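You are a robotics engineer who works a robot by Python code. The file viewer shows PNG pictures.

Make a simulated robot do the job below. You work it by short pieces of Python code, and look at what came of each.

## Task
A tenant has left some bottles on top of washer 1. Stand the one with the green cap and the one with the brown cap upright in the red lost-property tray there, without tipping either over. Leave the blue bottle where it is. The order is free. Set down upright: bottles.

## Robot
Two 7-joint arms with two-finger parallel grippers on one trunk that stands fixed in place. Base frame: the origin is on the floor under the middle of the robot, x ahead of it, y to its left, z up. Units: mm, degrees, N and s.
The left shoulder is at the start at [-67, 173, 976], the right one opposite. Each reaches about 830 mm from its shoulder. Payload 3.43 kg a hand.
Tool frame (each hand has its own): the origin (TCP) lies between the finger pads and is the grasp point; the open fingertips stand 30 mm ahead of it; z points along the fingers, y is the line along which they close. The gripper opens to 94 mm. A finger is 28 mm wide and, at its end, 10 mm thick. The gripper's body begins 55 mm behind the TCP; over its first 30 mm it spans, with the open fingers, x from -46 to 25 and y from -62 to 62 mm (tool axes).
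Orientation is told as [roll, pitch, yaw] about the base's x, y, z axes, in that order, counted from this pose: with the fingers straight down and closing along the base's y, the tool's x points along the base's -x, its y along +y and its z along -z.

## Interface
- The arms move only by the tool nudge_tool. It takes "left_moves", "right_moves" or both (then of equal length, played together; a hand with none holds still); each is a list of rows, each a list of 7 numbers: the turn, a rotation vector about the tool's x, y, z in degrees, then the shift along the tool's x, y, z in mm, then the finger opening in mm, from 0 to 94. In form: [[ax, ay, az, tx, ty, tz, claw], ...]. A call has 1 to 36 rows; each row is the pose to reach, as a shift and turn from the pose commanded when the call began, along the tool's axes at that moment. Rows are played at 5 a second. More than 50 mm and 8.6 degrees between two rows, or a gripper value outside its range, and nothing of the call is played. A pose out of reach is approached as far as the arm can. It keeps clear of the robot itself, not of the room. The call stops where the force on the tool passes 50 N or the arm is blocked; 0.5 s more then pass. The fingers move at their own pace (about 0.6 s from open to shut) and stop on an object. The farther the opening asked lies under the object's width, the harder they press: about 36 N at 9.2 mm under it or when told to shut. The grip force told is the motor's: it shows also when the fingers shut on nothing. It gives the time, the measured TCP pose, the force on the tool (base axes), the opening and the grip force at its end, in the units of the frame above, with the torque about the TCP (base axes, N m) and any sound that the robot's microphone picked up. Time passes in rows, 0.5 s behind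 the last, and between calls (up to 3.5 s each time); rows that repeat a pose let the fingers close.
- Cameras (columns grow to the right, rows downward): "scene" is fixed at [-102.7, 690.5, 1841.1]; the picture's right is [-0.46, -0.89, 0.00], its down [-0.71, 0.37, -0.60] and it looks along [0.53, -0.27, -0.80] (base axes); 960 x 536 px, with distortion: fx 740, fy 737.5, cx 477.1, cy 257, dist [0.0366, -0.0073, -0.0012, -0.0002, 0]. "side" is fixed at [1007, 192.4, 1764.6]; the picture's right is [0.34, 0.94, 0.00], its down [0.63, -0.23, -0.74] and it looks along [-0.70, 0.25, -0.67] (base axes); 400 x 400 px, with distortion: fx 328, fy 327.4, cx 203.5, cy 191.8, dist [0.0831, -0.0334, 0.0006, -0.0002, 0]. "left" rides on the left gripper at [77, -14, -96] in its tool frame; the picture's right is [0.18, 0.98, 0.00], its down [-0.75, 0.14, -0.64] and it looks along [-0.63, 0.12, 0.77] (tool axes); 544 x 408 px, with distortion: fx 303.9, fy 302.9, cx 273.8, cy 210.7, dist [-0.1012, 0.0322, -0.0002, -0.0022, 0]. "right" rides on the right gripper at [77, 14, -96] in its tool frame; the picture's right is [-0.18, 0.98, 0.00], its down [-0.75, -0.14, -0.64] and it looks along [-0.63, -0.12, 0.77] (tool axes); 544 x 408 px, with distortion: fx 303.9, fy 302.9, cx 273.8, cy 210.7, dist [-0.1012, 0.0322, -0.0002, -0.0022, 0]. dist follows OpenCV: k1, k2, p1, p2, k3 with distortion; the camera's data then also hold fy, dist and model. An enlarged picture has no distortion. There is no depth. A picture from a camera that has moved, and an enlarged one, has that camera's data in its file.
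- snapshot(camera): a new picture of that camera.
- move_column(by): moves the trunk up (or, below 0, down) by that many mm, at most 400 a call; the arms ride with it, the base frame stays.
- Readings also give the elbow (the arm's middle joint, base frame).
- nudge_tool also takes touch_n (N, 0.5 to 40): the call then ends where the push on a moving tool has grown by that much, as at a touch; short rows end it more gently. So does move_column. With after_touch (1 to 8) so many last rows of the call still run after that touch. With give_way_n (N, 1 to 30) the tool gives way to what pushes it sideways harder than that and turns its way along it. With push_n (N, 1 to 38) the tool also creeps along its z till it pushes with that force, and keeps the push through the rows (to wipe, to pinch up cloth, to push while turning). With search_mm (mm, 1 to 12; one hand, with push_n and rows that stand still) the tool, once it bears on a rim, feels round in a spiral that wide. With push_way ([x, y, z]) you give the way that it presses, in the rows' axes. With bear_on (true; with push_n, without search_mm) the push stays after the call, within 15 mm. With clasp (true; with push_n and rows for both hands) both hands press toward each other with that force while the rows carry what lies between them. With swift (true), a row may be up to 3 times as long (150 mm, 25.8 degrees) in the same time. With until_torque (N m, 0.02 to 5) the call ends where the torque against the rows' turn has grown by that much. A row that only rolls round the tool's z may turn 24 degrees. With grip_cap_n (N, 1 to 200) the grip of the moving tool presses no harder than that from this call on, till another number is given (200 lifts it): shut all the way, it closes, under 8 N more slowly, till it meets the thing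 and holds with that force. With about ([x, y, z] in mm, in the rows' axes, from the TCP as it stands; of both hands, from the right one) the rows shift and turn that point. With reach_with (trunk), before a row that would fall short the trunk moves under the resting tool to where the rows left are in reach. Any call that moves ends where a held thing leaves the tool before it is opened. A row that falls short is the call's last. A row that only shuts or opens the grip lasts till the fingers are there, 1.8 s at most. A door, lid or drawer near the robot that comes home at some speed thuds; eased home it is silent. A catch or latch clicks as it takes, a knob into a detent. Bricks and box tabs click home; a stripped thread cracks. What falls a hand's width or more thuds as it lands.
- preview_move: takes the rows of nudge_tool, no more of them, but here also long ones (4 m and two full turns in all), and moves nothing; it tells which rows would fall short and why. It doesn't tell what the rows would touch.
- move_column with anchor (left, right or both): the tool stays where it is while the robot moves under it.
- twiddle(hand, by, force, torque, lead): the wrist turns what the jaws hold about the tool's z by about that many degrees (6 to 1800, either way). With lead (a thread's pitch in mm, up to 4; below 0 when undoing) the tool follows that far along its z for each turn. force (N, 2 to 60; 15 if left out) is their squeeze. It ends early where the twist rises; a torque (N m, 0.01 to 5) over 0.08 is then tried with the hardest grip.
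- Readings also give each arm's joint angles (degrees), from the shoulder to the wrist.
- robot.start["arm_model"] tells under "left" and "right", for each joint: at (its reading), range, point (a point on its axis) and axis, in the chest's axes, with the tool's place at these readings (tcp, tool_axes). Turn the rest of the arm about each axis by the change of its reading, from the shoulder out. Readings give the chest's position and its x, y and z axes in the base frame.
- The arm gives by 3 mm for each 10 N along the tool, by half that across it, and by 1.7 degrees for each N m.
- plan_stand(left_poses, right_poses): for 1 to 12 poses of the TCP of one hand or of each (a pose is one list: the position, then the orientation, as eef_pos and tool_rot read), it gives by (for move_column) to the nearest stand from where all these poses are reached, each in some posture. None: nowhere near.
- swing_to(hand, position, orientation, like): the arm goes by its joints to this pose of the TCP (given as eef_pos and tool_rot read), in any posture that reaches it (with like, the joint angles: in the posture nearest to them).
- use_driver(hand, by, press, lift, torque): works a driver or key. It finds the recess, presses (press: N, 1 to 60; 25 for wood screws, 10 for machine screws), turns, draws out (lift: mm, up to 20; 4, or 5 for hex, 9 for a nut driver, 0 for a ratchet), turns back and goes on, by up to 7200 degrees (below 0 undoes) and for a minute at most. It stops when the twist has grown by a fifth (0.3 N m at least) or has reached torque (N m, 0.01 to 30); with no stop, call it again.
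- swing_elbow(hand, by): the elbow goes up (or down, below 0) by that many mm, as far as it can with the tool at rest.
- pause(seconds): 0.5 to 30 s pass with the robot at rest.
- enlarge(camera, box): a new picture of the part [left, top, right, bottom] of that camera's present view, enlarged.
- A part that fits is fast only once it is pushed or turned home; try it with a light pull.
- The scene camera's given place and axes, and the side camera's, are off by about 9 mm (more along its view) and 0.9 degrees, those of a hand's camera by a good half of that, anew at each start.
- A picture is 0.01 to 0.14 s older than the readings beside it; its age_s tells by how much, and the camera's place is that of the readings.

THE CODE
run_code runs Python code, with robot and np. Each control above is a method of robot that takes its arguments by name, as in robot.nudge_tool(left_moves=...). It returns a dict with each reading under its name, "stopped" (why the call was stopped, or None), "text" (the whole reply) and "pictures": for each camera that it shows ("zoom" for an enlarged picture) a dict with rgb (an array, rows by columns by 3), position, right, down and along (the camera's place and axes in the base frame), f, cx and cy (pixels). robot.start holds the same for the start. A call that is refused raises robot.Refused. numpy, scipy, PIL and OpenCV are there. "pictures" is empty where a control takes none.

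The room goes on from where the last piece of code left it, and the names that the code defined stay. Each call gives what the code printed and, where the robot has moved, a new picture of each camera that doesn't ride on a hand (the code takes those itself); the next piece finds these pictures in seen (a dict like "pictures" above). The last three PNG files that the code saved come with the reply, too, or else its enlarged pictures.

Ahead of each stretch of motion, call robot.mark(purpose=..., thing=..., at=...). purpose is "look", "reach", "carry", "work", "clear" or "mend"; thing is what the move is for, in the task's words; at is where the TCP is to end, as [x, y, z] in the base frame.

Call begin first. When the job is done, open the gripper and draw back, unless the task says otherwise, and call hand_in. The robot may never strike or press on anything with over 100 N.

Request:
begin()

```text
The code runs in /workdir/runs/start0.
t: 0.0
left_eef_pos: [233.3, 359.9, 1200.4]
left_tool_rot: [0.0, 0.0, 0.0]
left_ft_force: [0.5, -0.4, 0.0]
left_wrist_torque: [0.04, -0.01, 0.01]
left_finger_gap: 94.0
left_finger_force: 0.0
left_joint angles: [16.9, -8.2, 10.3, 67.3, -18.0, 107.9, -15.7]
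left_elbow: [-26.3, 275.6, 1280.5]
right_eef_pos: [297.5, 15.6, 1201.3]
right_tool_rot: [-0.1, 0.0, -0.1]
right_ft_force: [-0.4, 0.6, 0.3]
right_wrist_torque: [0.0, 0.0, -0.01]
right_finger_gap: 93.8
right_finger_force: 0.0
right_joint angles: [-51.3, 25.6, -2.8, 49.3, -20.6, 112.7, 40.3]
right_elbow: [90.6, -141.6, 1257.7]
trunk travel left (down, up): [-255.0, 81.0]
chest position: [-96.2, -0.8, 980.5]
chest axes: [[0.987, 0.0, -0.1607], [0.0, 1.0, 0.0], [0.1607, 0.0, 0.987]]
at 0 s; pictures: scene, side
```

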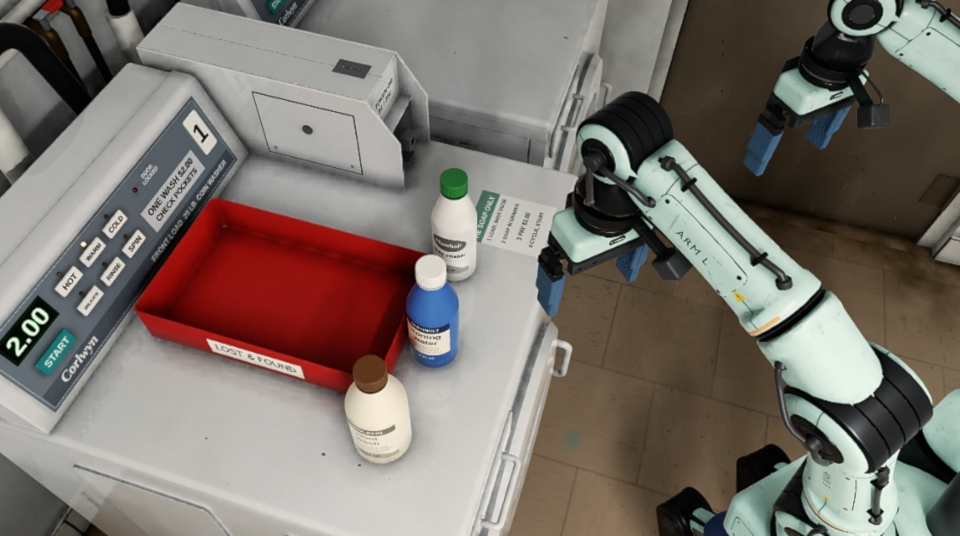

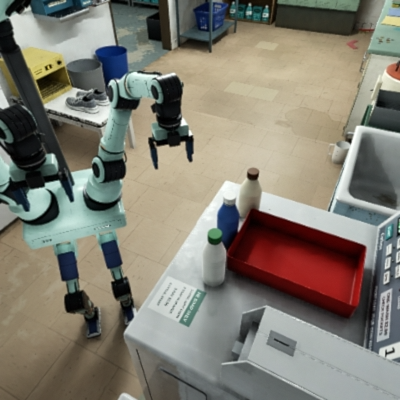

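```python
print(robot.start.keys())
print(robot.start['arm_model'])
for k,v in robot.start['pictures'].items():
    print(k,{a:b for a,b in v.items() if a!='rgb'})
z1=robot.enlarge(camera='scene',box=[320,150,520,480])
z2=robot.enlarge(camera='side',box=[180,150,290,300])
print(z1['text'])
for z in (z1,z2):
    print({a:(b if a!='rgb' else b.shape) for a,b in z['pictures']['zoom'].items()})
```

```text
dict_keys(['stopped', 'text', 't', 'left_eef_pos', 'left_tool_rot', 'left_ft_force', 'left_wrist_torque', 'left_finger_gap', 'left_finger_force', 'left_joint angles', 'left_elbow', 'right_eef_pos', 'right_tool_rot', 'right_ft_force', 'right_wrist_torque', 'right_finger_gap', 'right_finger_force', 'right_joint angles', 'right_elbow', 'trunk travel left (down, up)', 'chest position', 'chest axes', 'pictures', 'arm_model'])
{'left': {'at': [16.9, -8.19, 10.3, 67.28, -17.95, 107.89, -15.73], 'range': [[-129.0, 129.0], [-84.0, 118.0], [-147.0, 147.0], [2.0, 147.0], [-164.0, 164.0], [-115.0, 115.0], [-172.0, 172.0]], 'point': [[30.0, 119.2, -148.5], [30.0, 173.4, 0.0], [16.8, 202.5, 91.3], [20.9, 275.8, 307.7], [84.4, 308.0, 380.2], [257.4, 360.1, 471.4], [268.7, 360.1, 402.3]], 'axis': [[0.0, 0.3429, 0.9394], [-0.2906, 0.8988, -0.3281], [0.1364, -0.3005, -0.944], [-0.1167, 0.9414, -0.3165], [-0.8548, -0.2575, -0.4507], [-0.2669, 0.9627, -0.0438], [-0.161, 0.0003, 0.987]], 'slides': [False, False, False, False, False, False, False], 'tcp': [290.4, 360.1, 269.1], 'tool_axes': [[-0.987, 0.0006, -0.161], [0.0007, 1.0, -0.0002], [0.161, -0.0003, -0.987]]}, 'right': {'at': [-51.29, 25.6, -2.81, 49.32, -20.56, 112.73, 40.33], 'range': [[-129.0, 129.0], [-84.0, 118.0], [-147.0, 147.0], [2.0, 147.0], [-164.0, 164.0], [-115.0, 115.0], [-172.0, 172.0]], 'point': [[30.0, -119.2, -148.5],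 [30.0, -173.4, 0.0], [56.1, -172.7, 93.1], [138.5, -143.4, 304.2], [192.0, -104.5, 381.3], [320.0, 16.1, 481.5], [331.2, 16.2, 412.4]], 'axis': [[0.0, 0.3429, -0.9394], [-0.7803, 0.5875, 0.2144], [0.2702, 0.0074, 0.9628], [-0.7518, 0.6264, 0.2061], [0.6323, 0.5959, 0.495], [-0.6381, 0.763, -0.1034], [0.1609, 0.0007, -0.987]], 'slides': [False, False, False, False, False, False, False], 'tcp': [353.0, 16.3, 279.1], 'tool_axes': [[-0.987, 0.0009, -0.1609], [0.0008, 1.0, 0.0009], [0.1609, 0.0007, -0.987]]}}
scene {'position': array([-102.7,  690.5, 1841.1]), 'right': array([-0.4599, -0.888 ,  0.    ]), 'down': array([-0.7119,  0.3687, -0.5978]), 'along': array([ 0.5308, -0.2749, -0.8017]), 'f': 740.0, 'cx': 477.1, 'cy': 257.0, 'fy': 737.5, 'dist': array([ 0.0366, -0.0073, -0.0012, -0.0002,  0.    ]), 'model': 'radial', 'age_s': 0.02}
right {'position': array([ 219.8,   31.1, 1297. ]), 'right': array([1.836e-01, 9.830e-01, 9.000e-04]), 'down': array([ 0.7535, -0.1413,  0.6421]), 'along': array([ 0.6313, -0.1172, -0.7666]), 'f': 303.9, 'cx': 273.8, 'cy': 210.7, 'fy': 302.9, 'dist': array([-0.1012,  0.0322, -0.0002, -0.0022,  0.    ]), 'model': 'radial', 'age_s': 0.042}
left {'position': array([ 157. ,  345.3, 1295.7]), 'right': array([-1.848e-01,  9.828e-01, -5.000e-04]), 'down': array([0.7532, 0.142 , 0.6423]), 'along': array([ 0.6313,  0.1183, -0.7665]), 'f': 303.9, 'cx': 273.8, 'cy': 210.7, 'fy': 302.9, 'dist': array([-0.1012,  0.0322, -0.0002, -0.0022,  0.    ]), 'model': 'radial', 'age_s': 0.029}
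side {'position': array([1007. ,  192.4, 1764.6]), 'right': array([0.335 , 0.9422, 0.    ]), 'down': array([ 0.6331, -0.2251, -0.7406]), 'along': array([-0.6978,  0.2481, -0.6719]), 'f': 328.0, 'cx': 203.5, 'cy': 191.8, 'fy': 327.4, 'dist': array([ 0.0831, -0.0334,  0.0006, -0.0002,  0.    ]), 'model': 'radial', 'age_s': 0.03}
1.63 times; it has an f, cx and cy of its own
{'position': array([-102.7,  690.5, 1841.1]), 'right': array([-0.4599, -0.888 ,  0.    ]), 'down': array([-0.7119,  0.3687, -0.5978]), 'along': array([ 0.5308, -0.2749, -0.8017]), 'f': 1203.8, 'cx': 572.5, 'cy': 174.3, 'age_s': 0.02, 'rgb': (538, 960, 3)}
{'position': array([1007. ,  192.4, 1764.6]), 'right': array([0.335 , 0.9422, 0.    ]), 'down': array([ 0.6331, -0.2251, -0.7406]), 'along': array([-0.6978,  0.2481, -0.6719]), 'f': 879.8, 'cx': 116.1, 'cy': 111.9, 'age_s': 0.03, 'rgb': (400, 400, 3)}
at 0 s; pictures: 002_zoom.png, 003_zoom.png
```

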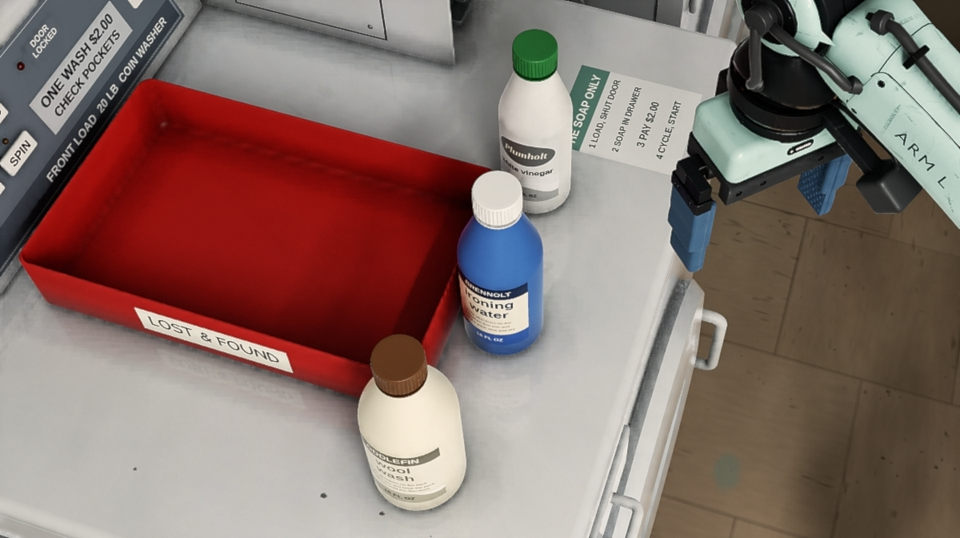

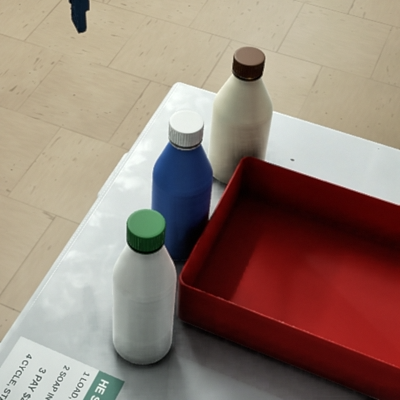

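```python
import cv2
from PIL import Image
from scipy.spatial.transform import Rotation as Rot
def ray(c,uv):
    u,v=uv
    if 'dist' in c:
        K=np.array([[c['f'],0,c['cx']],[0,c['fy'],c['cy']],[0,0,1.]])
        x,y=cv2.undistortPoints(np.array([[[u,v]]],float),K,np.array(c['dist']))[0,0]
    else:
        x,y=(u-c['cx'])/c['f'],(v-c['cy'])/c['f']
    d=x*np.array(c['right'])+y*np.array(c['down'])+np.array(c['along'])
    return np.array(c['position'],float),d/np.linalg.norm(d)
def tri(*rs):
    A=np.zeros((3,3));b=np.zeros(3)
    for o,d in rs:
        M=np.eye(3)-np.outer(d,d);A+=M;b+=M@o
    p=np.linalg.solve(A,b)
    return p,[np.linalg.norm(np.cross(p-o,d)) for o,d in rs]
def onz(c,uv,z):
    o,d=ray(c,uv);return o+d*(z-o[2])/d[2]
def proj(c,p):
    q=np.array(p,float)-c['position'];x=q@c['right']/(q@c['along']);y=q@c['down']/(q@c['along'])
    if 'dist' in c:
        k1,k2,p1,p2,k3=c['dist'];r=x*x+y*y;s=1+k1*r+k2*r*r
        x,y=x*s+2*p1*x*y+p2*(r+2*x*x),y*s+p1*(r+2*y*y)+2*p2*x*y
    return np.array([c['cx']+c['f']*x,c['cy']+c.get('fy',c['f'])*y])
Z1=z1['pictures']['zoom'];Z2=z2['pictures']['zoom']
for n,a,b in [('green',(535,44),(146,223)),('blue',(497,190),(186,122)),('brown',(399,357),(249,56)),('tray back right',(150,80),None),('tray front left',(425,372),(246,157))]:
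    if b: print(n,tri(ray(Z1,a),ray(Z2,b)))
L0=robot.snapshot(camera='left')['pictures']['left']
R0=robot.snapshot(camera='right')['pictures']['right']
Image.fromarray(L0['rgb']).resize((1088,816),Image.LANCZOS).save('l0.png')
Image.fromarray(R0['rgb']).save('r0.png')
```

```text
green (array([ 501.12581653,  407.04605313, 1123.85938518]), [np.float64(4.341619312750443), np.float64(4.341619312750604)])
blue (array([ 383.28476562,  497.34476655, 1124.03035909]), [np.float64(3.579609752429755), np.float64(3.5796097524296426)])
brown (array([ 293.75624855,  614.71921472, 1115.78261137]), [np.float64(2.0875483001170596), np.float64(2.087548300117128)])
tray front left (array([340.04895973, 594.87097137, 997.26776736]), [np.float64(3.7636748783489713), np.float64(3.7636748783490996)])
at 0 s; pictures: l0.png, r0.png
```

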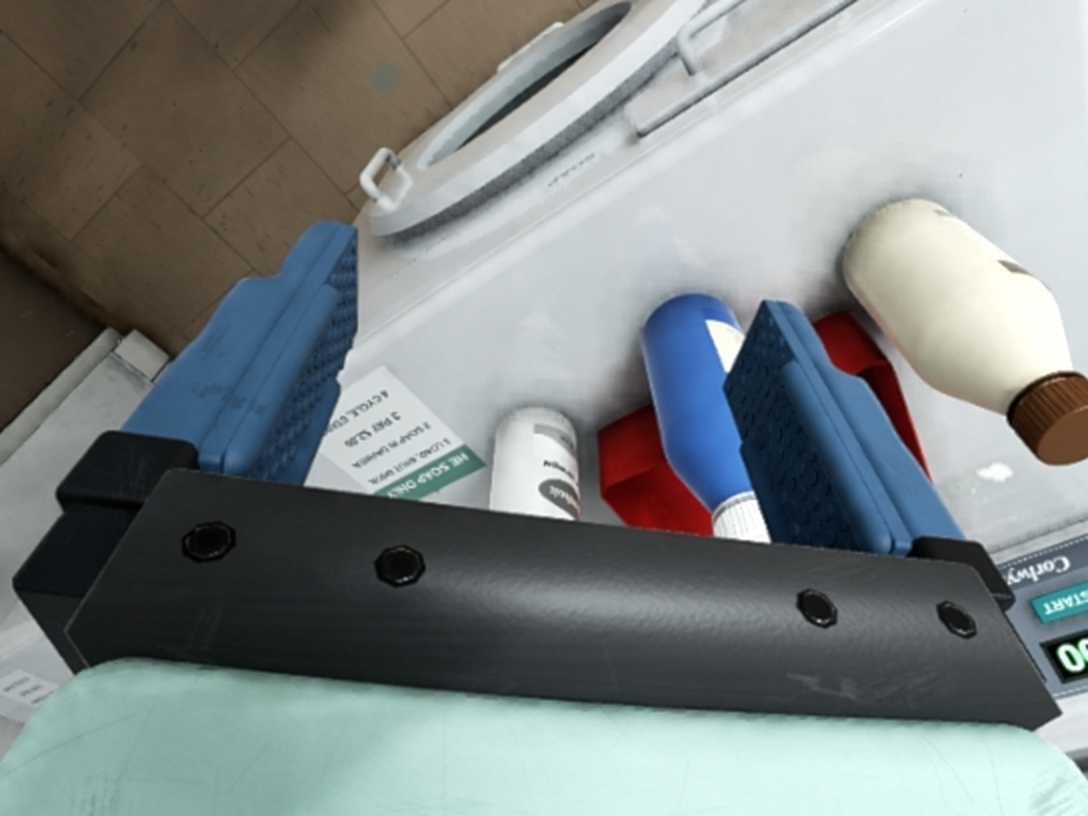

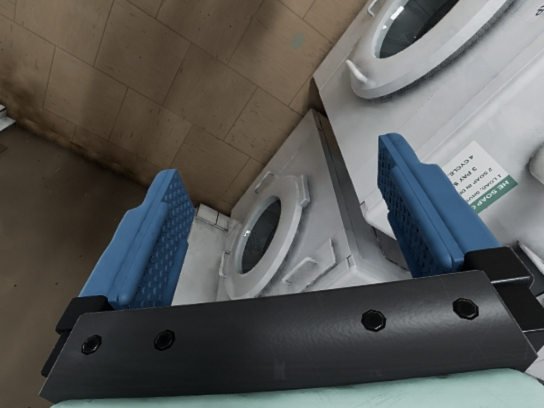

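```python
za=robot.enlarge(camera='scene',box=[400,155,640,290])['pictures']['zoom']
zb=robot.enlarge(camera='scene',box=[270,335,510,470])['pictures']['zoom']
zc=robot.enlarge(camera='side',box=[140,220,250,330])['pictures']['zoom']
Image.fromarray(za['rgb']).save('a.png');Image.fromarray(zb['rgb']).save('b.png');Image.fromarray(zc['rgb']).resize((800,800),Image.LANCZOS).save('c.png')
for z in (za,zb,zc): print(z['f'],z['cx'],z['cy'])
```

```text
2940.2 309.8 406.0
2943.8 824.9 -310.8
1196.5 230.7 -100.3
at 0 s; pictures: a.png, b.png, c.png
```

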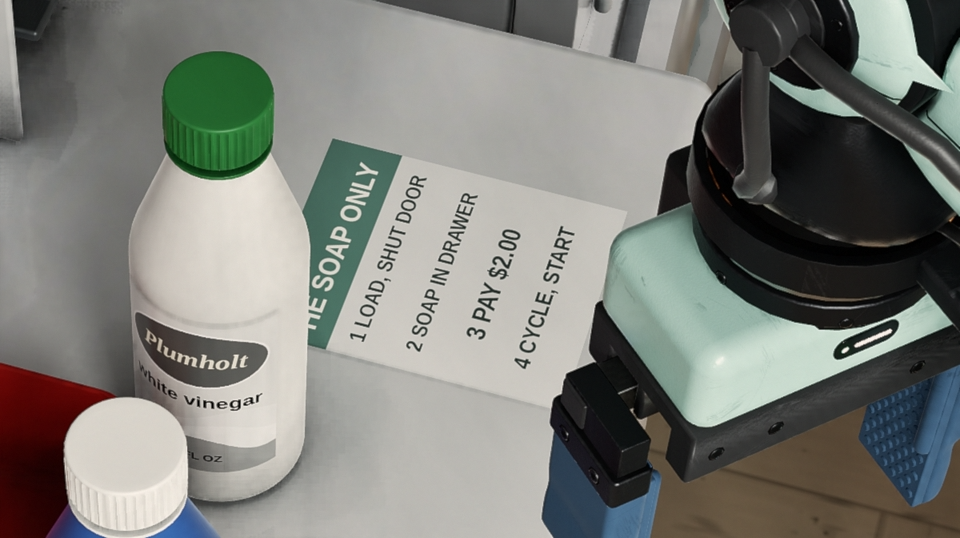

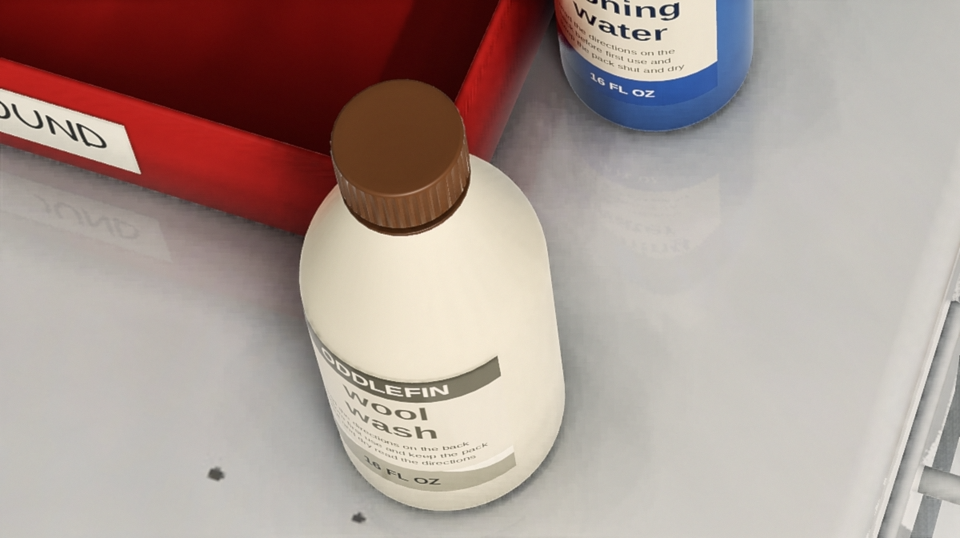

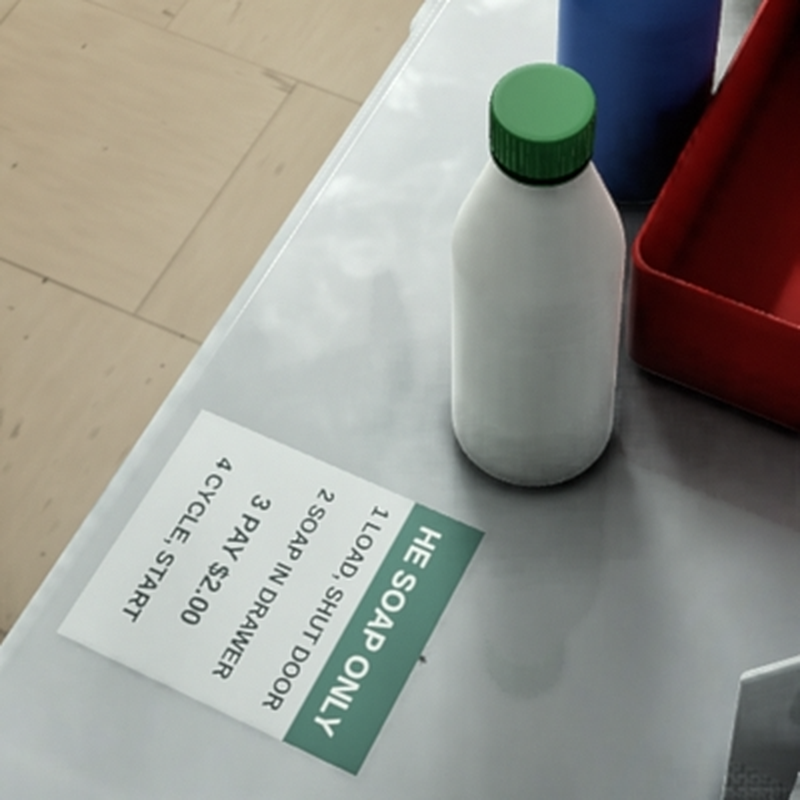

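```python
la=robot.enlarge(camera='left',box=[140,160,300,280])['pictures']['zoom']
lb=robot.enlarge(camera='left',box=[344,80,544,240])['pictures']['zoom']
ra=robot.enlarge(camera='right',box=[420,125,544,225])['pictures']['zoom']
for n,z in (('a',la),('b',lb),('c',ra)):
    print(z['f'],z['cx'],z['cy'],z['rgb'].shape)
    Image.fromarray(z['rgb']).resize((1088,816),Image.LANCZOS).save(n+'.png')
```

```text
1012.2 455.3 172.5 (410, 544, 3)
716.2 -157.8 334.8 (410, 544, 3)
1148.9 -564.7 350.8 (410, 544, 3)
at 0 s; pictures: a.png, b.png, c.png
```

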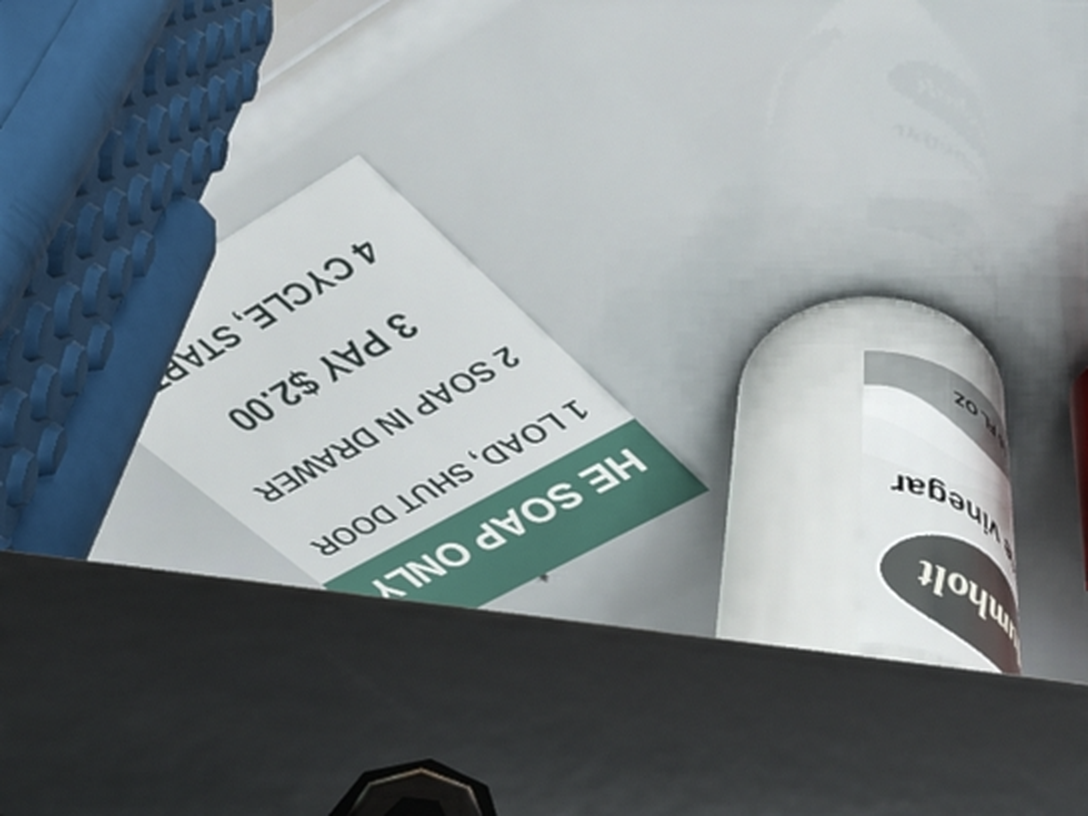

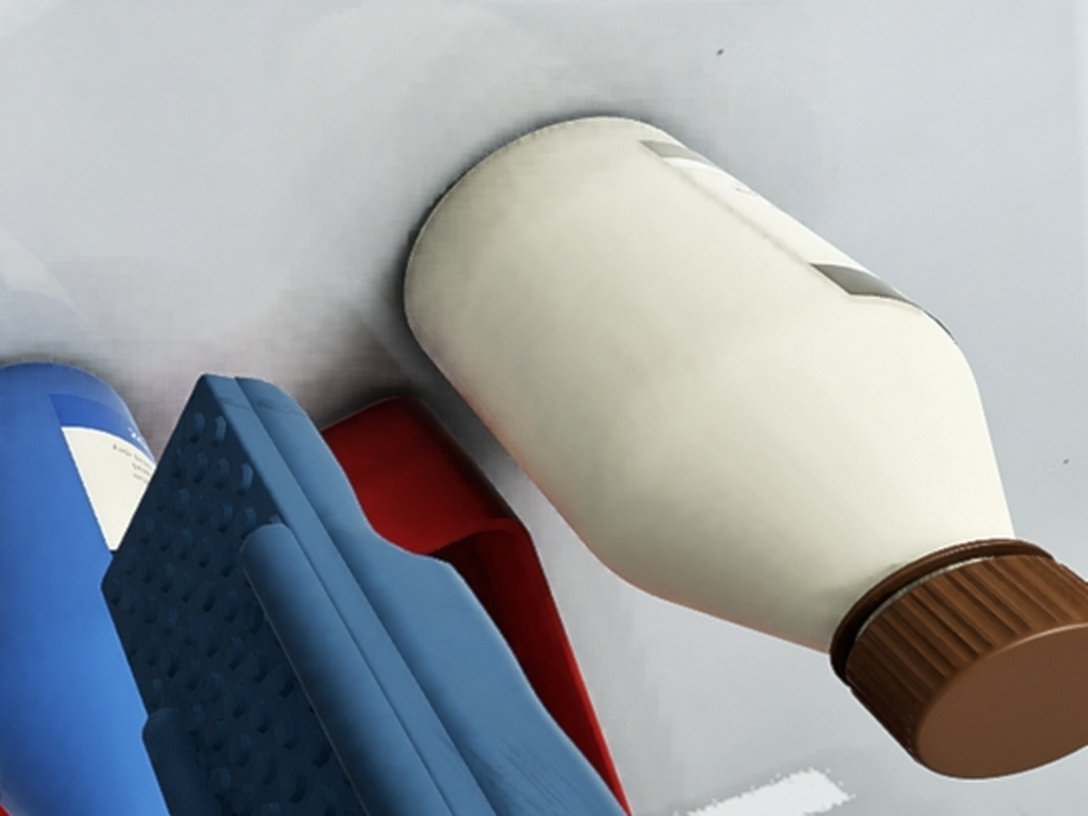

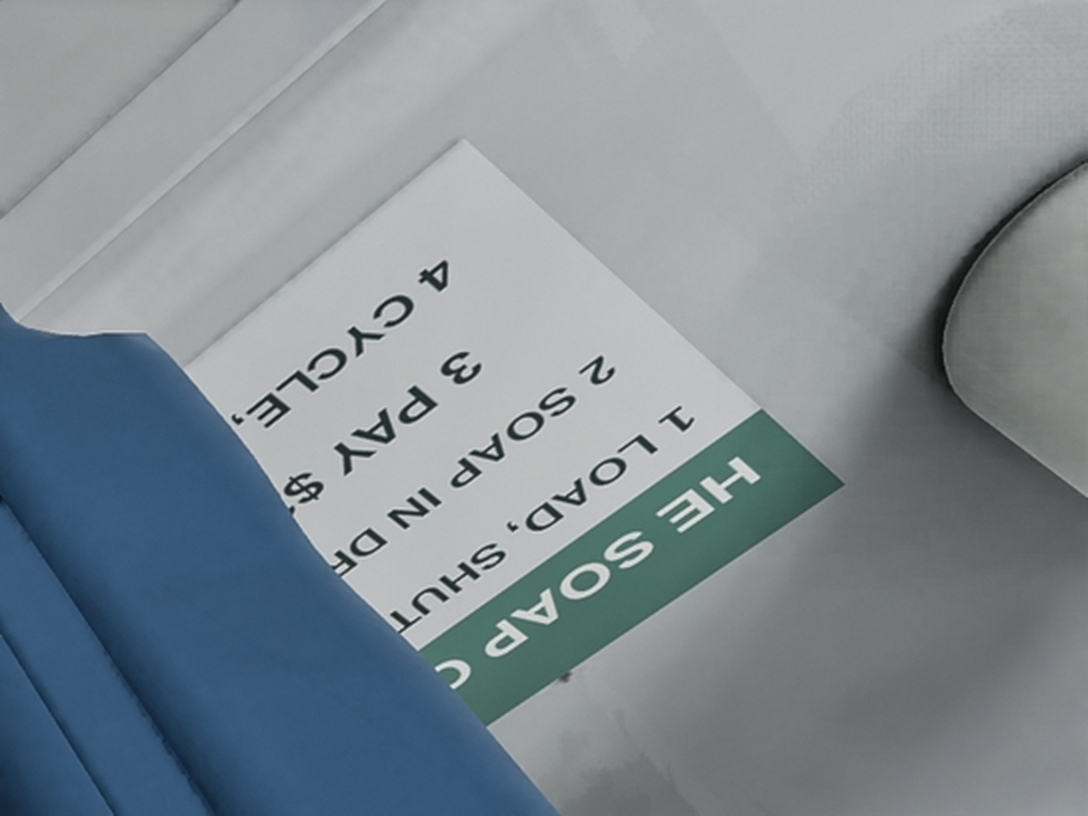

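```python
from scipy.optimize import least_squares
S0=robot.start['pictures']['scene'];D0=robot.start['pictures']['side']
def h(u,v): return ((u+.5)/2-.5,(v+.5)*410/816-.5)
def h2(u,v): return ((u+.5)/2-.5,(v+.5)/2-.5)
obs=[('A','scene',za,(332,139)),('A','side',zc,h2(357,775)),
('B','scene',za,(402,156)),('B','side',zc,h2(283,741)),('B','left',la,h(323,586)),
('C','scene',za,(627,211)),('C','side',zc,h2(57,632)),
('D','scene',za,(327,349)),('D','side',zc,h2(416,502)),('D','left',la,h(635,419)),('D','right',ra,h(762,408)),
('E','side',zc,h2(485,533)),('E','left',la,h(709,490)),('E','right',ra,h(846,485)),
('F','side',zc,h2(203,409)),('F','left',la,h(359,155)),('F','right',ra,h(463,139)),
('s1','scene',zb,(358,518)),('s1','left',lb,h(720,51)),
('s2','scene',zb,(216,474)),('s2','side',Z2,(292,160)),
('s3','scene',Z1,(134,468)),('s3','left',lb,h(1066,462)),
('s4','side',zc,h2(422,659)),('s4','left',la,h(544,577)),('s4','right',ra,h(565,678)),
('fl','scene',Z1,(727,470)),('fl','left',L0,h2(385,76)),('fl','right',R0,(296,41)),
('green','scene',za,(218,91)),('green','side',zc,h2(543,102)),
('blue','scene',za,(125,445)),('blue','side',Z2,(186,122)),
('brown','scene',zb,(398,137)),('brown','side',Z2,(249,56)),('brown','left',lb,h(1028,701)),
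]
cams=['scene','side','left','right']
def fix(c,x):
    # x: rotation (deg) and shift (mm) in the camera's own axes
    M=np.array([c['right'],c['down'],c['along']],float).T
    M2=M@Rot.from_rotvec(np.radians(x[:3])).as_matrix()
    d={k:v for k,v in c.items()}
    d['right'],d['down'],d['along']=M2.T
    d['position']=np.array(c['position'])+M@x[3:6]
    return d
def bundle(obs,plane=('A','B','C','D','E','F','s1','s2','s3','s4'),known={}):
    names=sorted({o[0] for o in obs})
    P0=[known[n][0] if n in known else tri(*[ray(o[2],o[3]) for o in obs if o[0]==n])[0] for n in names]
    def res(x):
        C={c:x[6*i:6*i+6] for i,c in enumerate(cams)}
        P=dict(zip(names,x[25:].reshape(-1,3)));r=[]
        for n,cn,c,uv in obs:
            cc=fix(c,C[cn]);dist=np.linalg.norm(P[n]-cc['position'])
            r+=list((proj(cc,P[n])-uv)/c['f']*dist/(4 if n=='fl' else 0.6))
        for cn in cams:
            s=1 if cn in('scene','side') else .55
            r+=list(C[cn][:3]/(.52*s))+list(C[cn][3:]/(np.array([5,5,8])*s))
        r+=[(P[n][2]-x[24])/.4 for n in plane if n in P]
        r.append(P['fl'][2]/1)
        for n in known: r+=list((P[n]-known[n][0])/known[n][1])
        return np.array(r)
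    s=least_squares(res,np.r_[np.zeros(24),940,np.ravel(P0)])
    cov=np.linalg.inv(s.jac.T@s.jac);sd=np.sqrt(np.diag(cov))
    C={c:s.x[6*i:6*i+6] for i,c in enumerate(cams)}
    P=dict(zip(names,s.x[25:].reshape(-1,3)))
    print('cost',s.cost,'top',s.x[24],sd[24])
    for c in C: print(c,C[c].round(2))
    for i,n in enumerate(names): print(n,P[n].round(1),sd[25+3*i:28+3*i].round(1))
    for i,o in enumerate(obs):
        if np.abs(s.fun[2*i:2*i+2]).max()>1.5: print('res',o[0],o[1],s.fun[2*i:2*i+2].round(1))
    return C,P,s.x[24]
np.set_printoptions(suppress=True)
C,P,top=bundle(obs)
```

```text
cost 687.5883295423877 top 939.075361700949 3.246865238881214
scene [ -2.25   0.27  -5.    34.79 -44.75   6.18]
side [ 1.05 -2.97 -1.64 14.52  8.54 34.88]
left [-1.84 -2.31  2.04  7.88 -2.97  9.51]
right [ 0.3  -0.5  -0.42  1.41 -3.14 -7.92]
A [595.1 281.  938.6] [3.2 2.4 3.3]
B [575.4 256.5 938.6] [3.2 2.4 3.3]
C [514.4 188.5 940. ] [3.1 2.4 3.3]
D [498.8 328.4 939.6] [2.9 2.3 3.2]
E [519.9 349.3 939.8] [3.  2.4 3.3]
F [433.2 263.3 938. ] [2.7 2.2 3.2]
blue [ 365.9  462.5 1133.1] [2.5 2.3 2.7]
brown [ 275.4  570.3 1127.6] [2.5 2.6 2.7]
fl [441.8  58.8   0.2] [4.7 4.4 1. ]
green [ 483.9  382.7 1131.6] [2.7 2.2 2.6]
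s1 [241.3 606.7 938.5] [2.7 2.9 3.3]
s2 [271.2 646.5 938.7] [2.8 3.1 3.3]
s3 [338.5 774.2 939.6] [2.9 3.8 3.3]
s4 [560.8 311.3 939.3] [3.1 2.3 3.3]
res A scene [ 1.3 -1.7]
res B scene [ 4.6 -0.7]
res B side [-3.8 -0.3]
res B left [7.5 3. ]
res C scene [-0.9  3.4]
res C side [-1.   2.5]
res D scene [-3.1  0.2]
res D left [-2.8 -2.3]
res E left [ 0.4 -2.6]
res F side [ 6.8 -2.1]
res F left [-8.5  1.8]
res s1 scene [ 0.5 -4.2]
res s1 left [ 2.  -1.7]
res s2 scene [-3.9 -1.3]
res s2 side [-3.9 -1. ]
res s3 scene [ 2.6 12.5]
res s3 left [-2.9  8.5]
res s4 side [-3.2  1. ]
res s4 left [3.4 0.2]
res fl scene [-7.1 -2.4]
res fl left [-2.4 -4.3]
res fl right [-1.9  0.1]
res green scene [ 2.2 -0.1]
res green side [2.2 0.2]
res brown scene [-1.7 -9.5]
res brown left [ 1.7 -6.9]
at 0 s; pictures: none, as the robot has not moved
```

```python
for n in sorted({o[0] for o in obs}):
    oo=[o for o in obs if o[0]==n]
    p,e=tri(*[ray(o[2],o[3]) for o in oo])
    print(n,p.round(1),np.round(e,1),[(o[1],onz(o[2],o[3],0 if n=='fl' else (1120 if len(n)>2 else 935))[:2].round()) for o in oo])
for z in (la,lb,ra,L0): print({a:b for a,b in z.items() if a!='rgb'})
```

```text
A [619.  298.1 926.8] [7.3 7.3] [('scene', array([615., 309.])), ('side', array([620., 290.]))]
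B [594.7 271.1 917.3] [14.3  4.1 12.3] [('scene', array([593., 287.])), ('side', array([599., 269.])), ('left', array([563., 267.]))]
C [529.3 208.7 927. ] [7.7 7.7] [('scene', array([526., 221.])), ('side', array([530., 202.]))]
D [519.9 347.4 918.8] [12.3  5.2 13.5  5.3] [('scene', array([519., 361.])), ('side', array([523., 345.])), ('left', array([490., 340.])), ('right', array([513., 334.]))]
E [537.1 365.2 919.7] [4.1 9.5 8.3] [('side', array([545., 366.])), ('left', array([510., 361.])), ('right', array([535., 356.]))]
F [445.  274.4 919.8] [5.3 9.1 8. ] [('side', array([455., 278.])), ('left', array([424., 274.])), ('right', array([445., 266.]))]
blue [ 383.2  497.5 1123.9] [3.6 3.6] [('scene', array([387., 500.])), ('side', array([378., 496.]))]
brown [ 287.7  616.2 1107.9] [10.1  2.2 10. ] [('scene', array([292., 618.])), ('side', array([298., 610.])), ('left', array([268., 589.]))]
fl [463.1  80.2 -46.6] [30.  32.3  5.1] [('scene', array([474., 112.])), ('left', array([424.,  76.])), ('right', array([459.,  76.]))]
green [ 500.5  407.3 1123.1] [4.4 4.4] [('scene', array([505., 410.])), ('side', array([496., 404.]))]
s1 [253.1 652.  903.1] [33. 33.] [('scene', array([274., 662.])), ('left', array([217., 610.]))]
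s2 [309.  693.7 929.5] [4. 4.] [('scene', array([308., 697.])), ('side', array([313., 686.]))]
s3 [347.9 814.1 936.7] [44.2 44.2] [('scene', array([399., 823.])), ('left', array([302., 784.]))]
s4 [578.8 324.7 919.9] [4.2 9.7 8.8] [('side', array([586., 326.])), ('left', array([549., 323.])), ('right', array([576., 317.]))]
{'position': array([ 157. ,  345.3, 1295.7]), 'right': array([-0.1848,  0.9828, -0.0005]), 'down': array([0.7532, 0.142 , 0.6423]), 'along': array([ 0.6313,  0.1183, -0.7665]), 'f': 1012.2, 'cx': 455.3, 'cy': 172.5, 'age_s': 0.029}
{'position': array([ 157. ,  345.3, 1295.7]), 'right': array([-0.1848,  0.9828, -0.0005]), 'down': array([0.7532, 0.142 , 0.6423]), 'along': array([ 0.6313,  0.1183, -0.7665]), 'f': 716.2, 'cx': -157.8, 'cy': 334.8, 'age_s': 0.029}
{'position': array([ 219.8,   31.1, 1297. ]), 'right': array([0.1836, 0.983 , 0.0009]), 'down': array([ 0.7535, -0.1413,  0.6421]), 'along': array([ 0.6313, -0.1172, -0.7666]), 'f': 1148.9, 'cx': -564.7, 'cy': 350.8, 'age_s': 0.042}
{'position': array([ 157. ,  345.3, 1295.7]), 'right': array([-0.1848,  0.9828, -0.0005]), 'down': array([0.7532, 0.142 , 0.6423]), 'along': array([ 0.6313,  0.1183, -0.7665]), 'f': 303.9, 'cx': 273.8, 'cy': 210.7, 'fy': 302.9, 'dist': array([-0.1012,  0.0322, -0.0002, -0.0022,  0.    ]), 'model': 'radial', 'age_s': 0.029}
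at 0 s; pictures: none, as the robot has not moved
```

```python
obs=[o for o in obs if o[0] not in('s1','s3')]
C,P,top=bundle(obs)
zd=robot.enlarge(camera='scene',box=[120,185,440,400])['pictures']['zoom']
ze=robot.enlarge(camera='side',box=[220,190,375,330])['pictures']['zoom']
zf=robot.enlarge(camera='scene',box=[510,220,690,325])['pictures']['zoom']
Image.fromarray(zd['rgb']).save('a.png');Image.fromarray(zf['rgb']).save('c.png');Image.fromarray(ze['rgb']).resize((800,800),Image.LANCZOS).save('b.png')
```

```text
cost 13.414598806024076 top 923.1574413332514 3.3334062694815634
scene [ -0.07   0.94  -0.61   2.94   2.44 -12.36]
side [-0.01 -0.48 -0.28 -1.91 -0.33  2.48]
left [-0.52 -0.01  0.04 -1.56  4.78  2.71]
right [ 0.47 -0.11 -0.07  0.84 -3.81  1.33]
A [611.  285.3 923.1] [3.3 2.5 3.4]
B [589.9 263.4 923.1] [3.2 2.4 3.3]
C [521.1 194.6 923.2] [3.1 2.4 3.4]
D [512.8 339.8 923.2] [3.  2.4 3.3]
E [534.6 361.3 923.2] [3.1 2.5 3.3]
F [443.9 271.  923.1] [2.8 2.3 3.3]
blue [ 374.4  486.7 1120.4] [2.6 2.5 2.7]
brown [ 283.2  605.2 1110.9] [2.5 2.9 2.7]
fl [444.9  76.7  -0. ] [4.8 4.6 1. ]
green [ 493.   396.4 1120.5] [2.8 2.3 2.7]
s2 [296.8 682.9 923.1] [2.9 3.4 3.4]
s4 [576.2 321.5 923.1] [3.2 2.4 3.4]
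at 0 s; pictures: a.png, c.png, b.png
```

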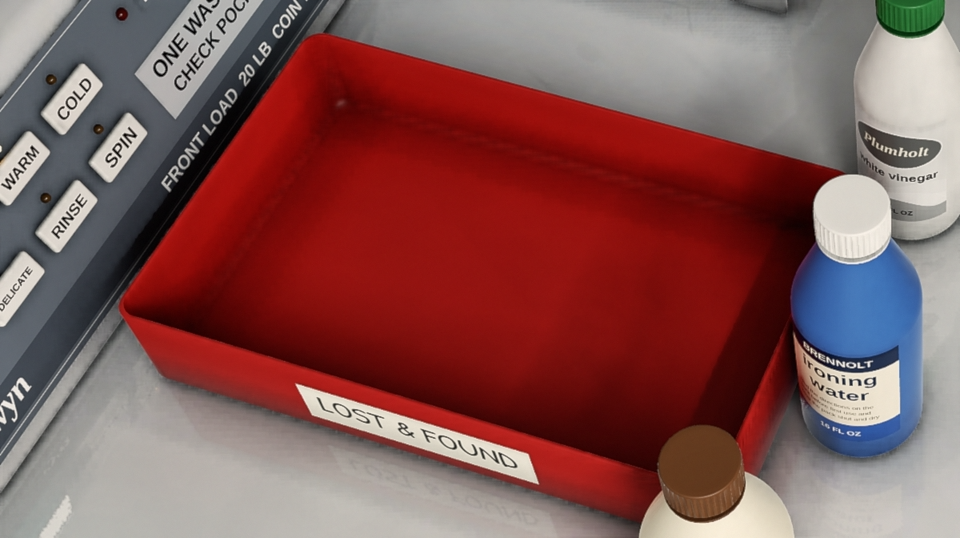

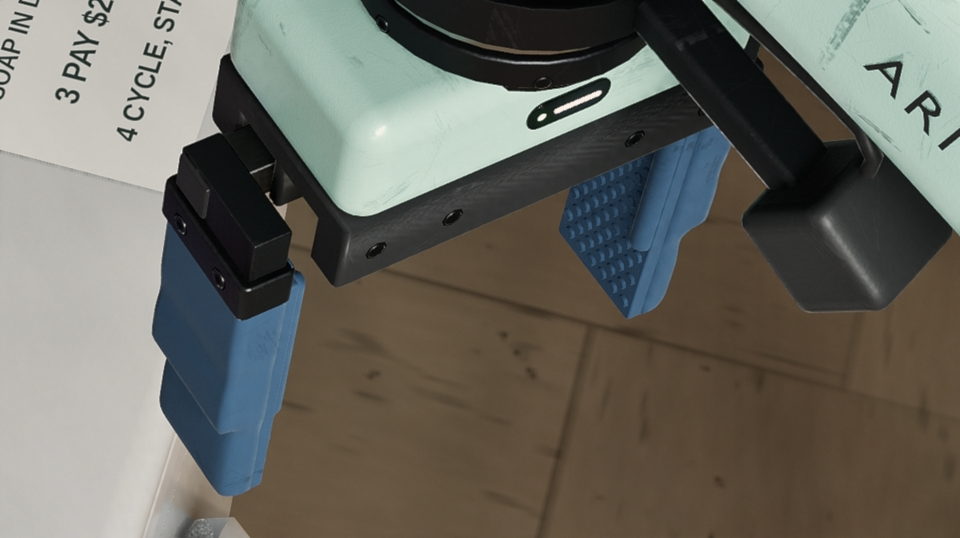

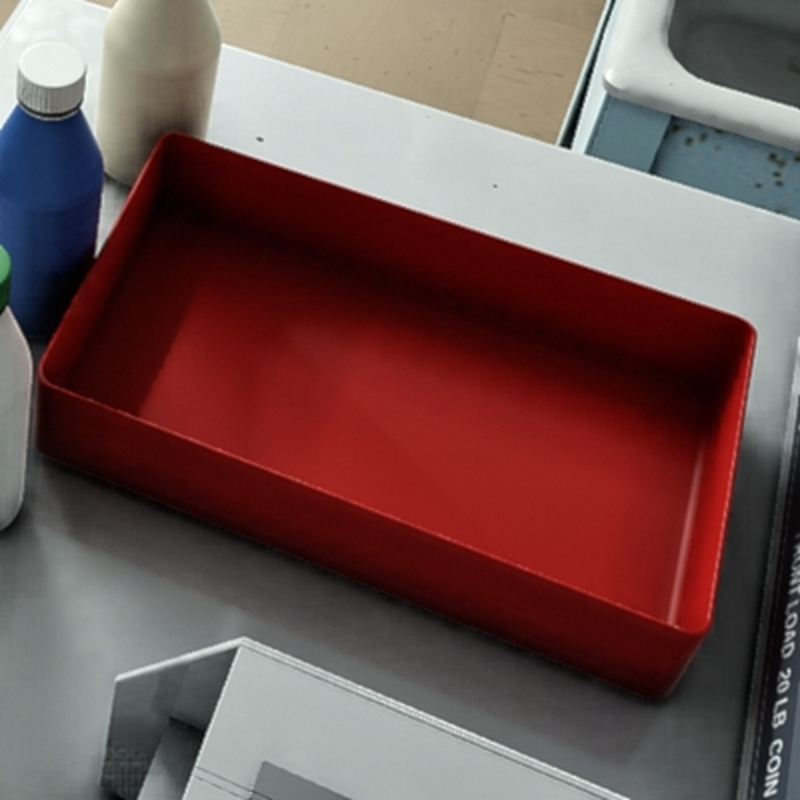

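```python
F=lambda c,n:fix(c,C[n])
R00=np.diag([-1.,1,-1])
tcp=np.array(robot.start['left_eef_pos'])
for t in [(14,-47,30),(-14,-47,30),(14,47,30),(-14,47,30)]:
    p=tcp+R00@t
    print(t,proj(zf,p).round(),proj(F(zf,'scene'),p).round(),(2*proj(L0,p)).round(),(2*proj(F(L0,'left'),p)).round())
for n,a,b in [('backleft',(120,308),h2(755,322)),('backright',(312,34),h2(705,634)),('s3',None,None)]:
    if a: print(n,tri(ray(F(zd,'scene'),a),ray(F(ze,'side'),b)))
print('frontleft',tri(ray(F(lb,'left'),h(517,520)),ray(F(ze,'side'),h2(166,133))))
print('frontright',tri(ray(F(L0,'left'),h2(600,487)),ray(F(ze,'side'),h2(40,378))))
print('s3',tri(ray(F(Z1,'scene'),(134,468)),ray(F(ze,'side'),h2(494,186))))
def width(c,a,b,p):
    (o,d1),(o,d2)=ray(c,a),ray(c,b)
    return np.arccos(d1@d2)*np.linalg.norm(p-o)
print('green cap',width(F(za,'scene'),(163,92),(274,92),P['green']),'body',width(F(za,'scene'),(129,250),(310,250),P['green']-[0,0,65]))
print('brown cap',width(F(zb,'scene'),(331,147),(466,127),P['brown']),'body',width(F(zb,'scene'),(300,290),(548,245),P['brown']-[0,0,65]))
def circ(c,cen,r,z):
    t=np.linspace(0,2*np.pi,60);return np.array([proj(c,[cen[0]+r*np.cos(a),cen[1]+r*np.sin(a),z]) for a in t])
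for nm,z,n,rc,rb in (('a',za,'green',17.5,31),('b',zb,'brown',18.7,37)):
    im=z['rgb'].copy();c=F(z,'scene');p=P[n]
    for r,zz in ((rc,p[2]),(rc,p[2]-20),(rb,p[2]-70),(rb,top+3)):
        cv2.polylines(im,[circ(c,p,r,zz).round().astype(np.int32)],True,(255,0,255),1)
    Image.fromarray(im).save(nm+'.png')
```

```text
(14, -47, 30) [724. 340.] [631. 330.] [351. 249.] [354. 218.]
(-14, -47, 30) [650. 247.] [560. 238.] [352. 353.] [355. 327.]
(14, 47, 30) [352. 512.] [264. 495.] [753. 318.] [764. 290.]
(-14, 47, 30) [282. 412.] [197. 396.] [713. 407.] [721. 384.]
backleft (array([575.8772913 , 837.3267455 , 992.85078643]), [np.float64(1.0933170118577964), np.float64(1.0933170118576927)])
backright (array([724.80375028, 689.99201314, 990.91958457]), [np.float64(0.33350843574605027), np.float64(0.3335084357458385)])
frontleft (array([329.28647026, 591.26688424, 992.46556628]), [np.float64(1.5216717251298137), np.float64(1.521671725129567)])
frontright (array([477.02493824, 443.68929464, 988.02949082]), [np.float64(1.166038849291007), np.float64(1.1660388492910088)])
s3 (array([386.69689176, 809.89211053, 923.79689611]), [np.float64(0.5388250438200417), np.float64(0.5388250438203243)])
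green cap 37.225534820107605 body 63.93757145527106
brown cap 37.70686108709352 body 73.88058036332623
at 0 s; pictures: a.png, b.png
```

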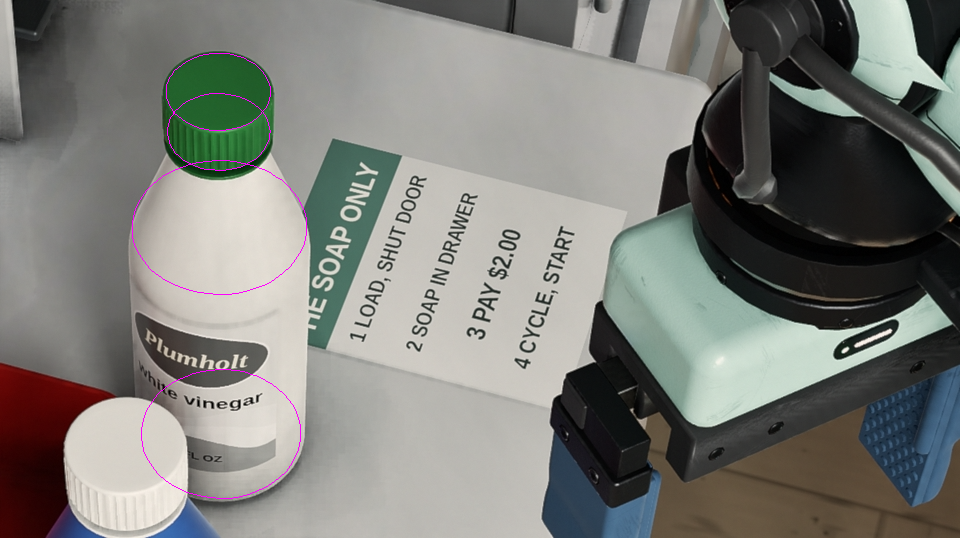

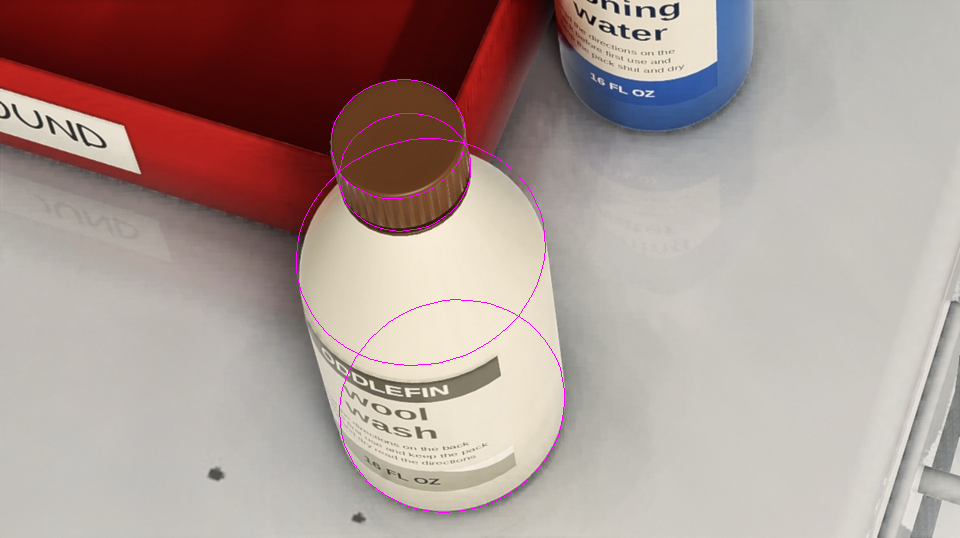

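```python
def Rtool(th,yaw):
    # th: fingers' slope under the horizontal, yaw: heading; closing line stays level
    return Rot.from_euler('xyz',[0,-(90-th),yaw],degrees=True).as_matrix()@R00
def rpy(R): return Rot.from_matrix(R@R00.T).as_euler('xyz',degrees=True)
def Rof(r): return Rot.from_euler('xyz',r,degrees=True).as_matrix()@R00
print(Rtool(30,0).round(2))
def row(p0,R0_,p,R,g):
    return [*np.degrees(Rot.from_matrix(R0_.T@R).as_rotvec()),*(R0_.T@(np.array(p)-p0)),g]
for th in (20,25,30,35,40,45,50):
  for yaw in (50,65):
    r=robot.plan_stand(left_poses=[[487,538,1212,0,-(90-th),yaw]])
    print(th,yaw,r['text'])
r=robot.preview_move(left_moves=[row(tcp,R00,[483,388,1122],Rtool(35,35),70),row(tcp,R00,[483,388,1212],Rtool(35,35),70),row(tcp,R00,[487,538,1212],Rtool(35,60),70)])
print(r)
```

```text
[[-0.5   0.    0.87]
 [ 0.    1.    0.  ]
 [-0.87  0.   -0.5 ]]
20 50 by: 0.0
20 65 by: None
25 50 by: 0.0
25 65 by: None
30 50 by: None
30 65 by: None
35 50 by: None
35 65 by: None
40 50 by: None
40 65 by: None
45 50 by: None
45 65 by: None
50 50 by: None
50 65 by: None
{'stopped': None, 'text': 'left hand would fall short: row 3 (row 3: the arm is stretched; short by 5.0 mm and 1.0 degrees; the last pose is in reach with the trunk moved by 50.0 mm; with reach_with the robot looks for a place from which the rows are in reach)', 'left hand would fall short': 'row 3 (row 3: the arm is stretched; short by 5.0 mm and 1.0 degrees; the last pose is in reach with the trunk moved by 50.0 mm; with reach_with the robot looks for a place from which the rows are in reach)', 'pictures': {}}
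at 0 s; pictures: scene, side
```

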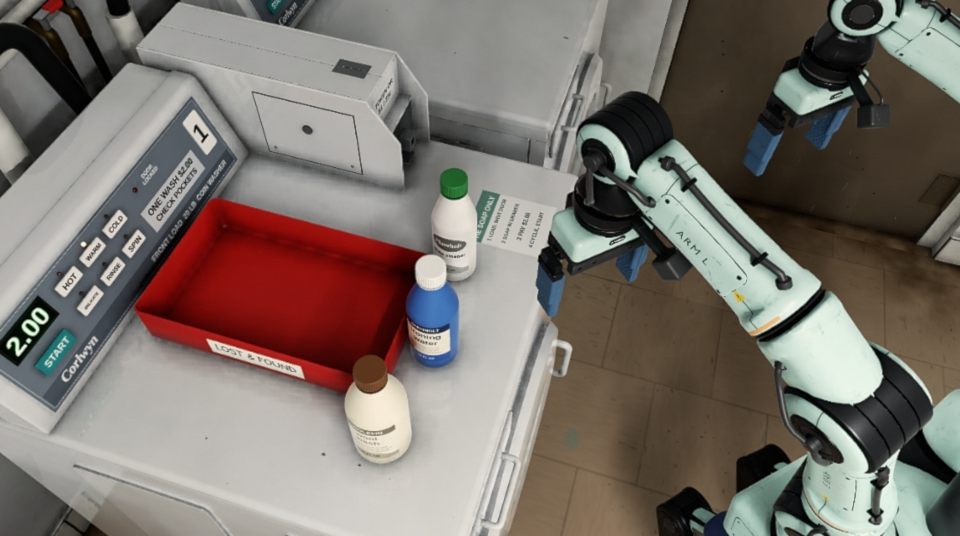

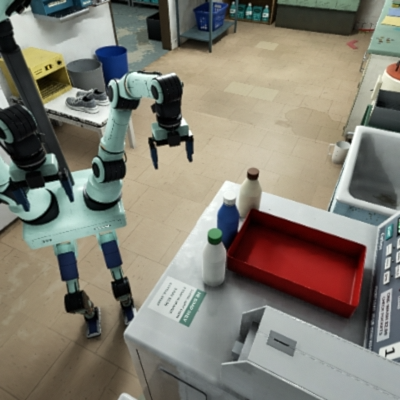

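```python
SH=np.array([-66.6,172.6,975.7])
def wd(p,R): return np.linalg.norm(np.array(p)-205*R[:,2]-SH)
for p,th,yaw in [([487,538,1212],t,60) for t in (30,33,38,41,44,47)]+[([487,538,1125],t,65) for t in (40,45,50,55)]+[([540,590,1125],t,60) for t in (15,20,25,30)]:
    r=robot.preview_move(left_moves=[row(tcp,R00,[483,388,1212],Rtool(th,35),70),row(tcp,R00,p,Rtool(th,yaw),70)])
    print(p,th,yaw,round(wd(p,Rtool(th,yaw))),r['text'][:220])
```

```text
[487, 538, 1212] 30 60 613 every row is in reach
[487, 538, 1212] 33 60 622 every row is in reach
[487, 538, 1212] 38 60 637 left hand would fall short: row 2 (row 2: the arm is stretched; short by 21.0 mm and 4.0 degrees; the last pose is in reach with the trunk moved by 50.0 mm; with reach_with the robot looks for a place from which the rows
[487, 538, 1212] 41 60 646 left hand would fall short: row 2 (row 2: the arm is stretched; short by 39.0 mm and 6.0 degrees; the last pose is in reach with the trunk moved by 50.0 mm; with reach_with the robot looks for a place from which the rows
[487, 538, 1212] 44 60 656 left hand would fall short: row 2 (row 2: the arm is stretched; short by 57.0 mm and 9.0 degrees; the last pose is in reach with the trunk moved by 50.0 mm; with reach_with the robot looks for a place from which the rows
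[487, 538, 1212] 47 60 665 left hand would fall short: row 2 (row 2: the arm is stretched; short by 77.0 mm and 12.0 degrees; the last pose is in reach with the trunk moved by 50.0 mm; with reach_with the robot looks for a place from which the row
[487, 538, 1125] 40 65 605 every row is in reach
[487, 538, 1125] 45 65 619 every row is in reach
[487, 538, 1125] 50 65 634 left hand would fall short: row 2 (row 2: the arm is stretched; short by 31.0 mm and 5.0 degrees; the last pose is in reach with the trunk moved by 50.0 mm; with reach_with the robot looks for a place from which the rows
[487, 538, 1125] 55 65 649 left hand would fall short: row 2 (row 2: the arm is stretched; short by 129.0 mm and 23.0 degrees; the last pose is in reach with the trunk moved by 50.0 mm; with reach_with the robot looks for a place from which the ro
[540, 590, 1125] 15 60 599 every row is in reach
[540, 590, 1125] 20 60 609 every row is in reach
[540, 590, 1125] 25 60 621 every row is in reach
[540, 590, 1125] 30 60 633 left hand would fall short: row 2 (row 2: the arm is stretched; short by 16.0 mm and 2.0 degrees; the last pose is in reach with the trunk moved by 50.0 mm; with reach_with the robot looks for a place from which the rows
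at 0 s; pictures: scene, side
```

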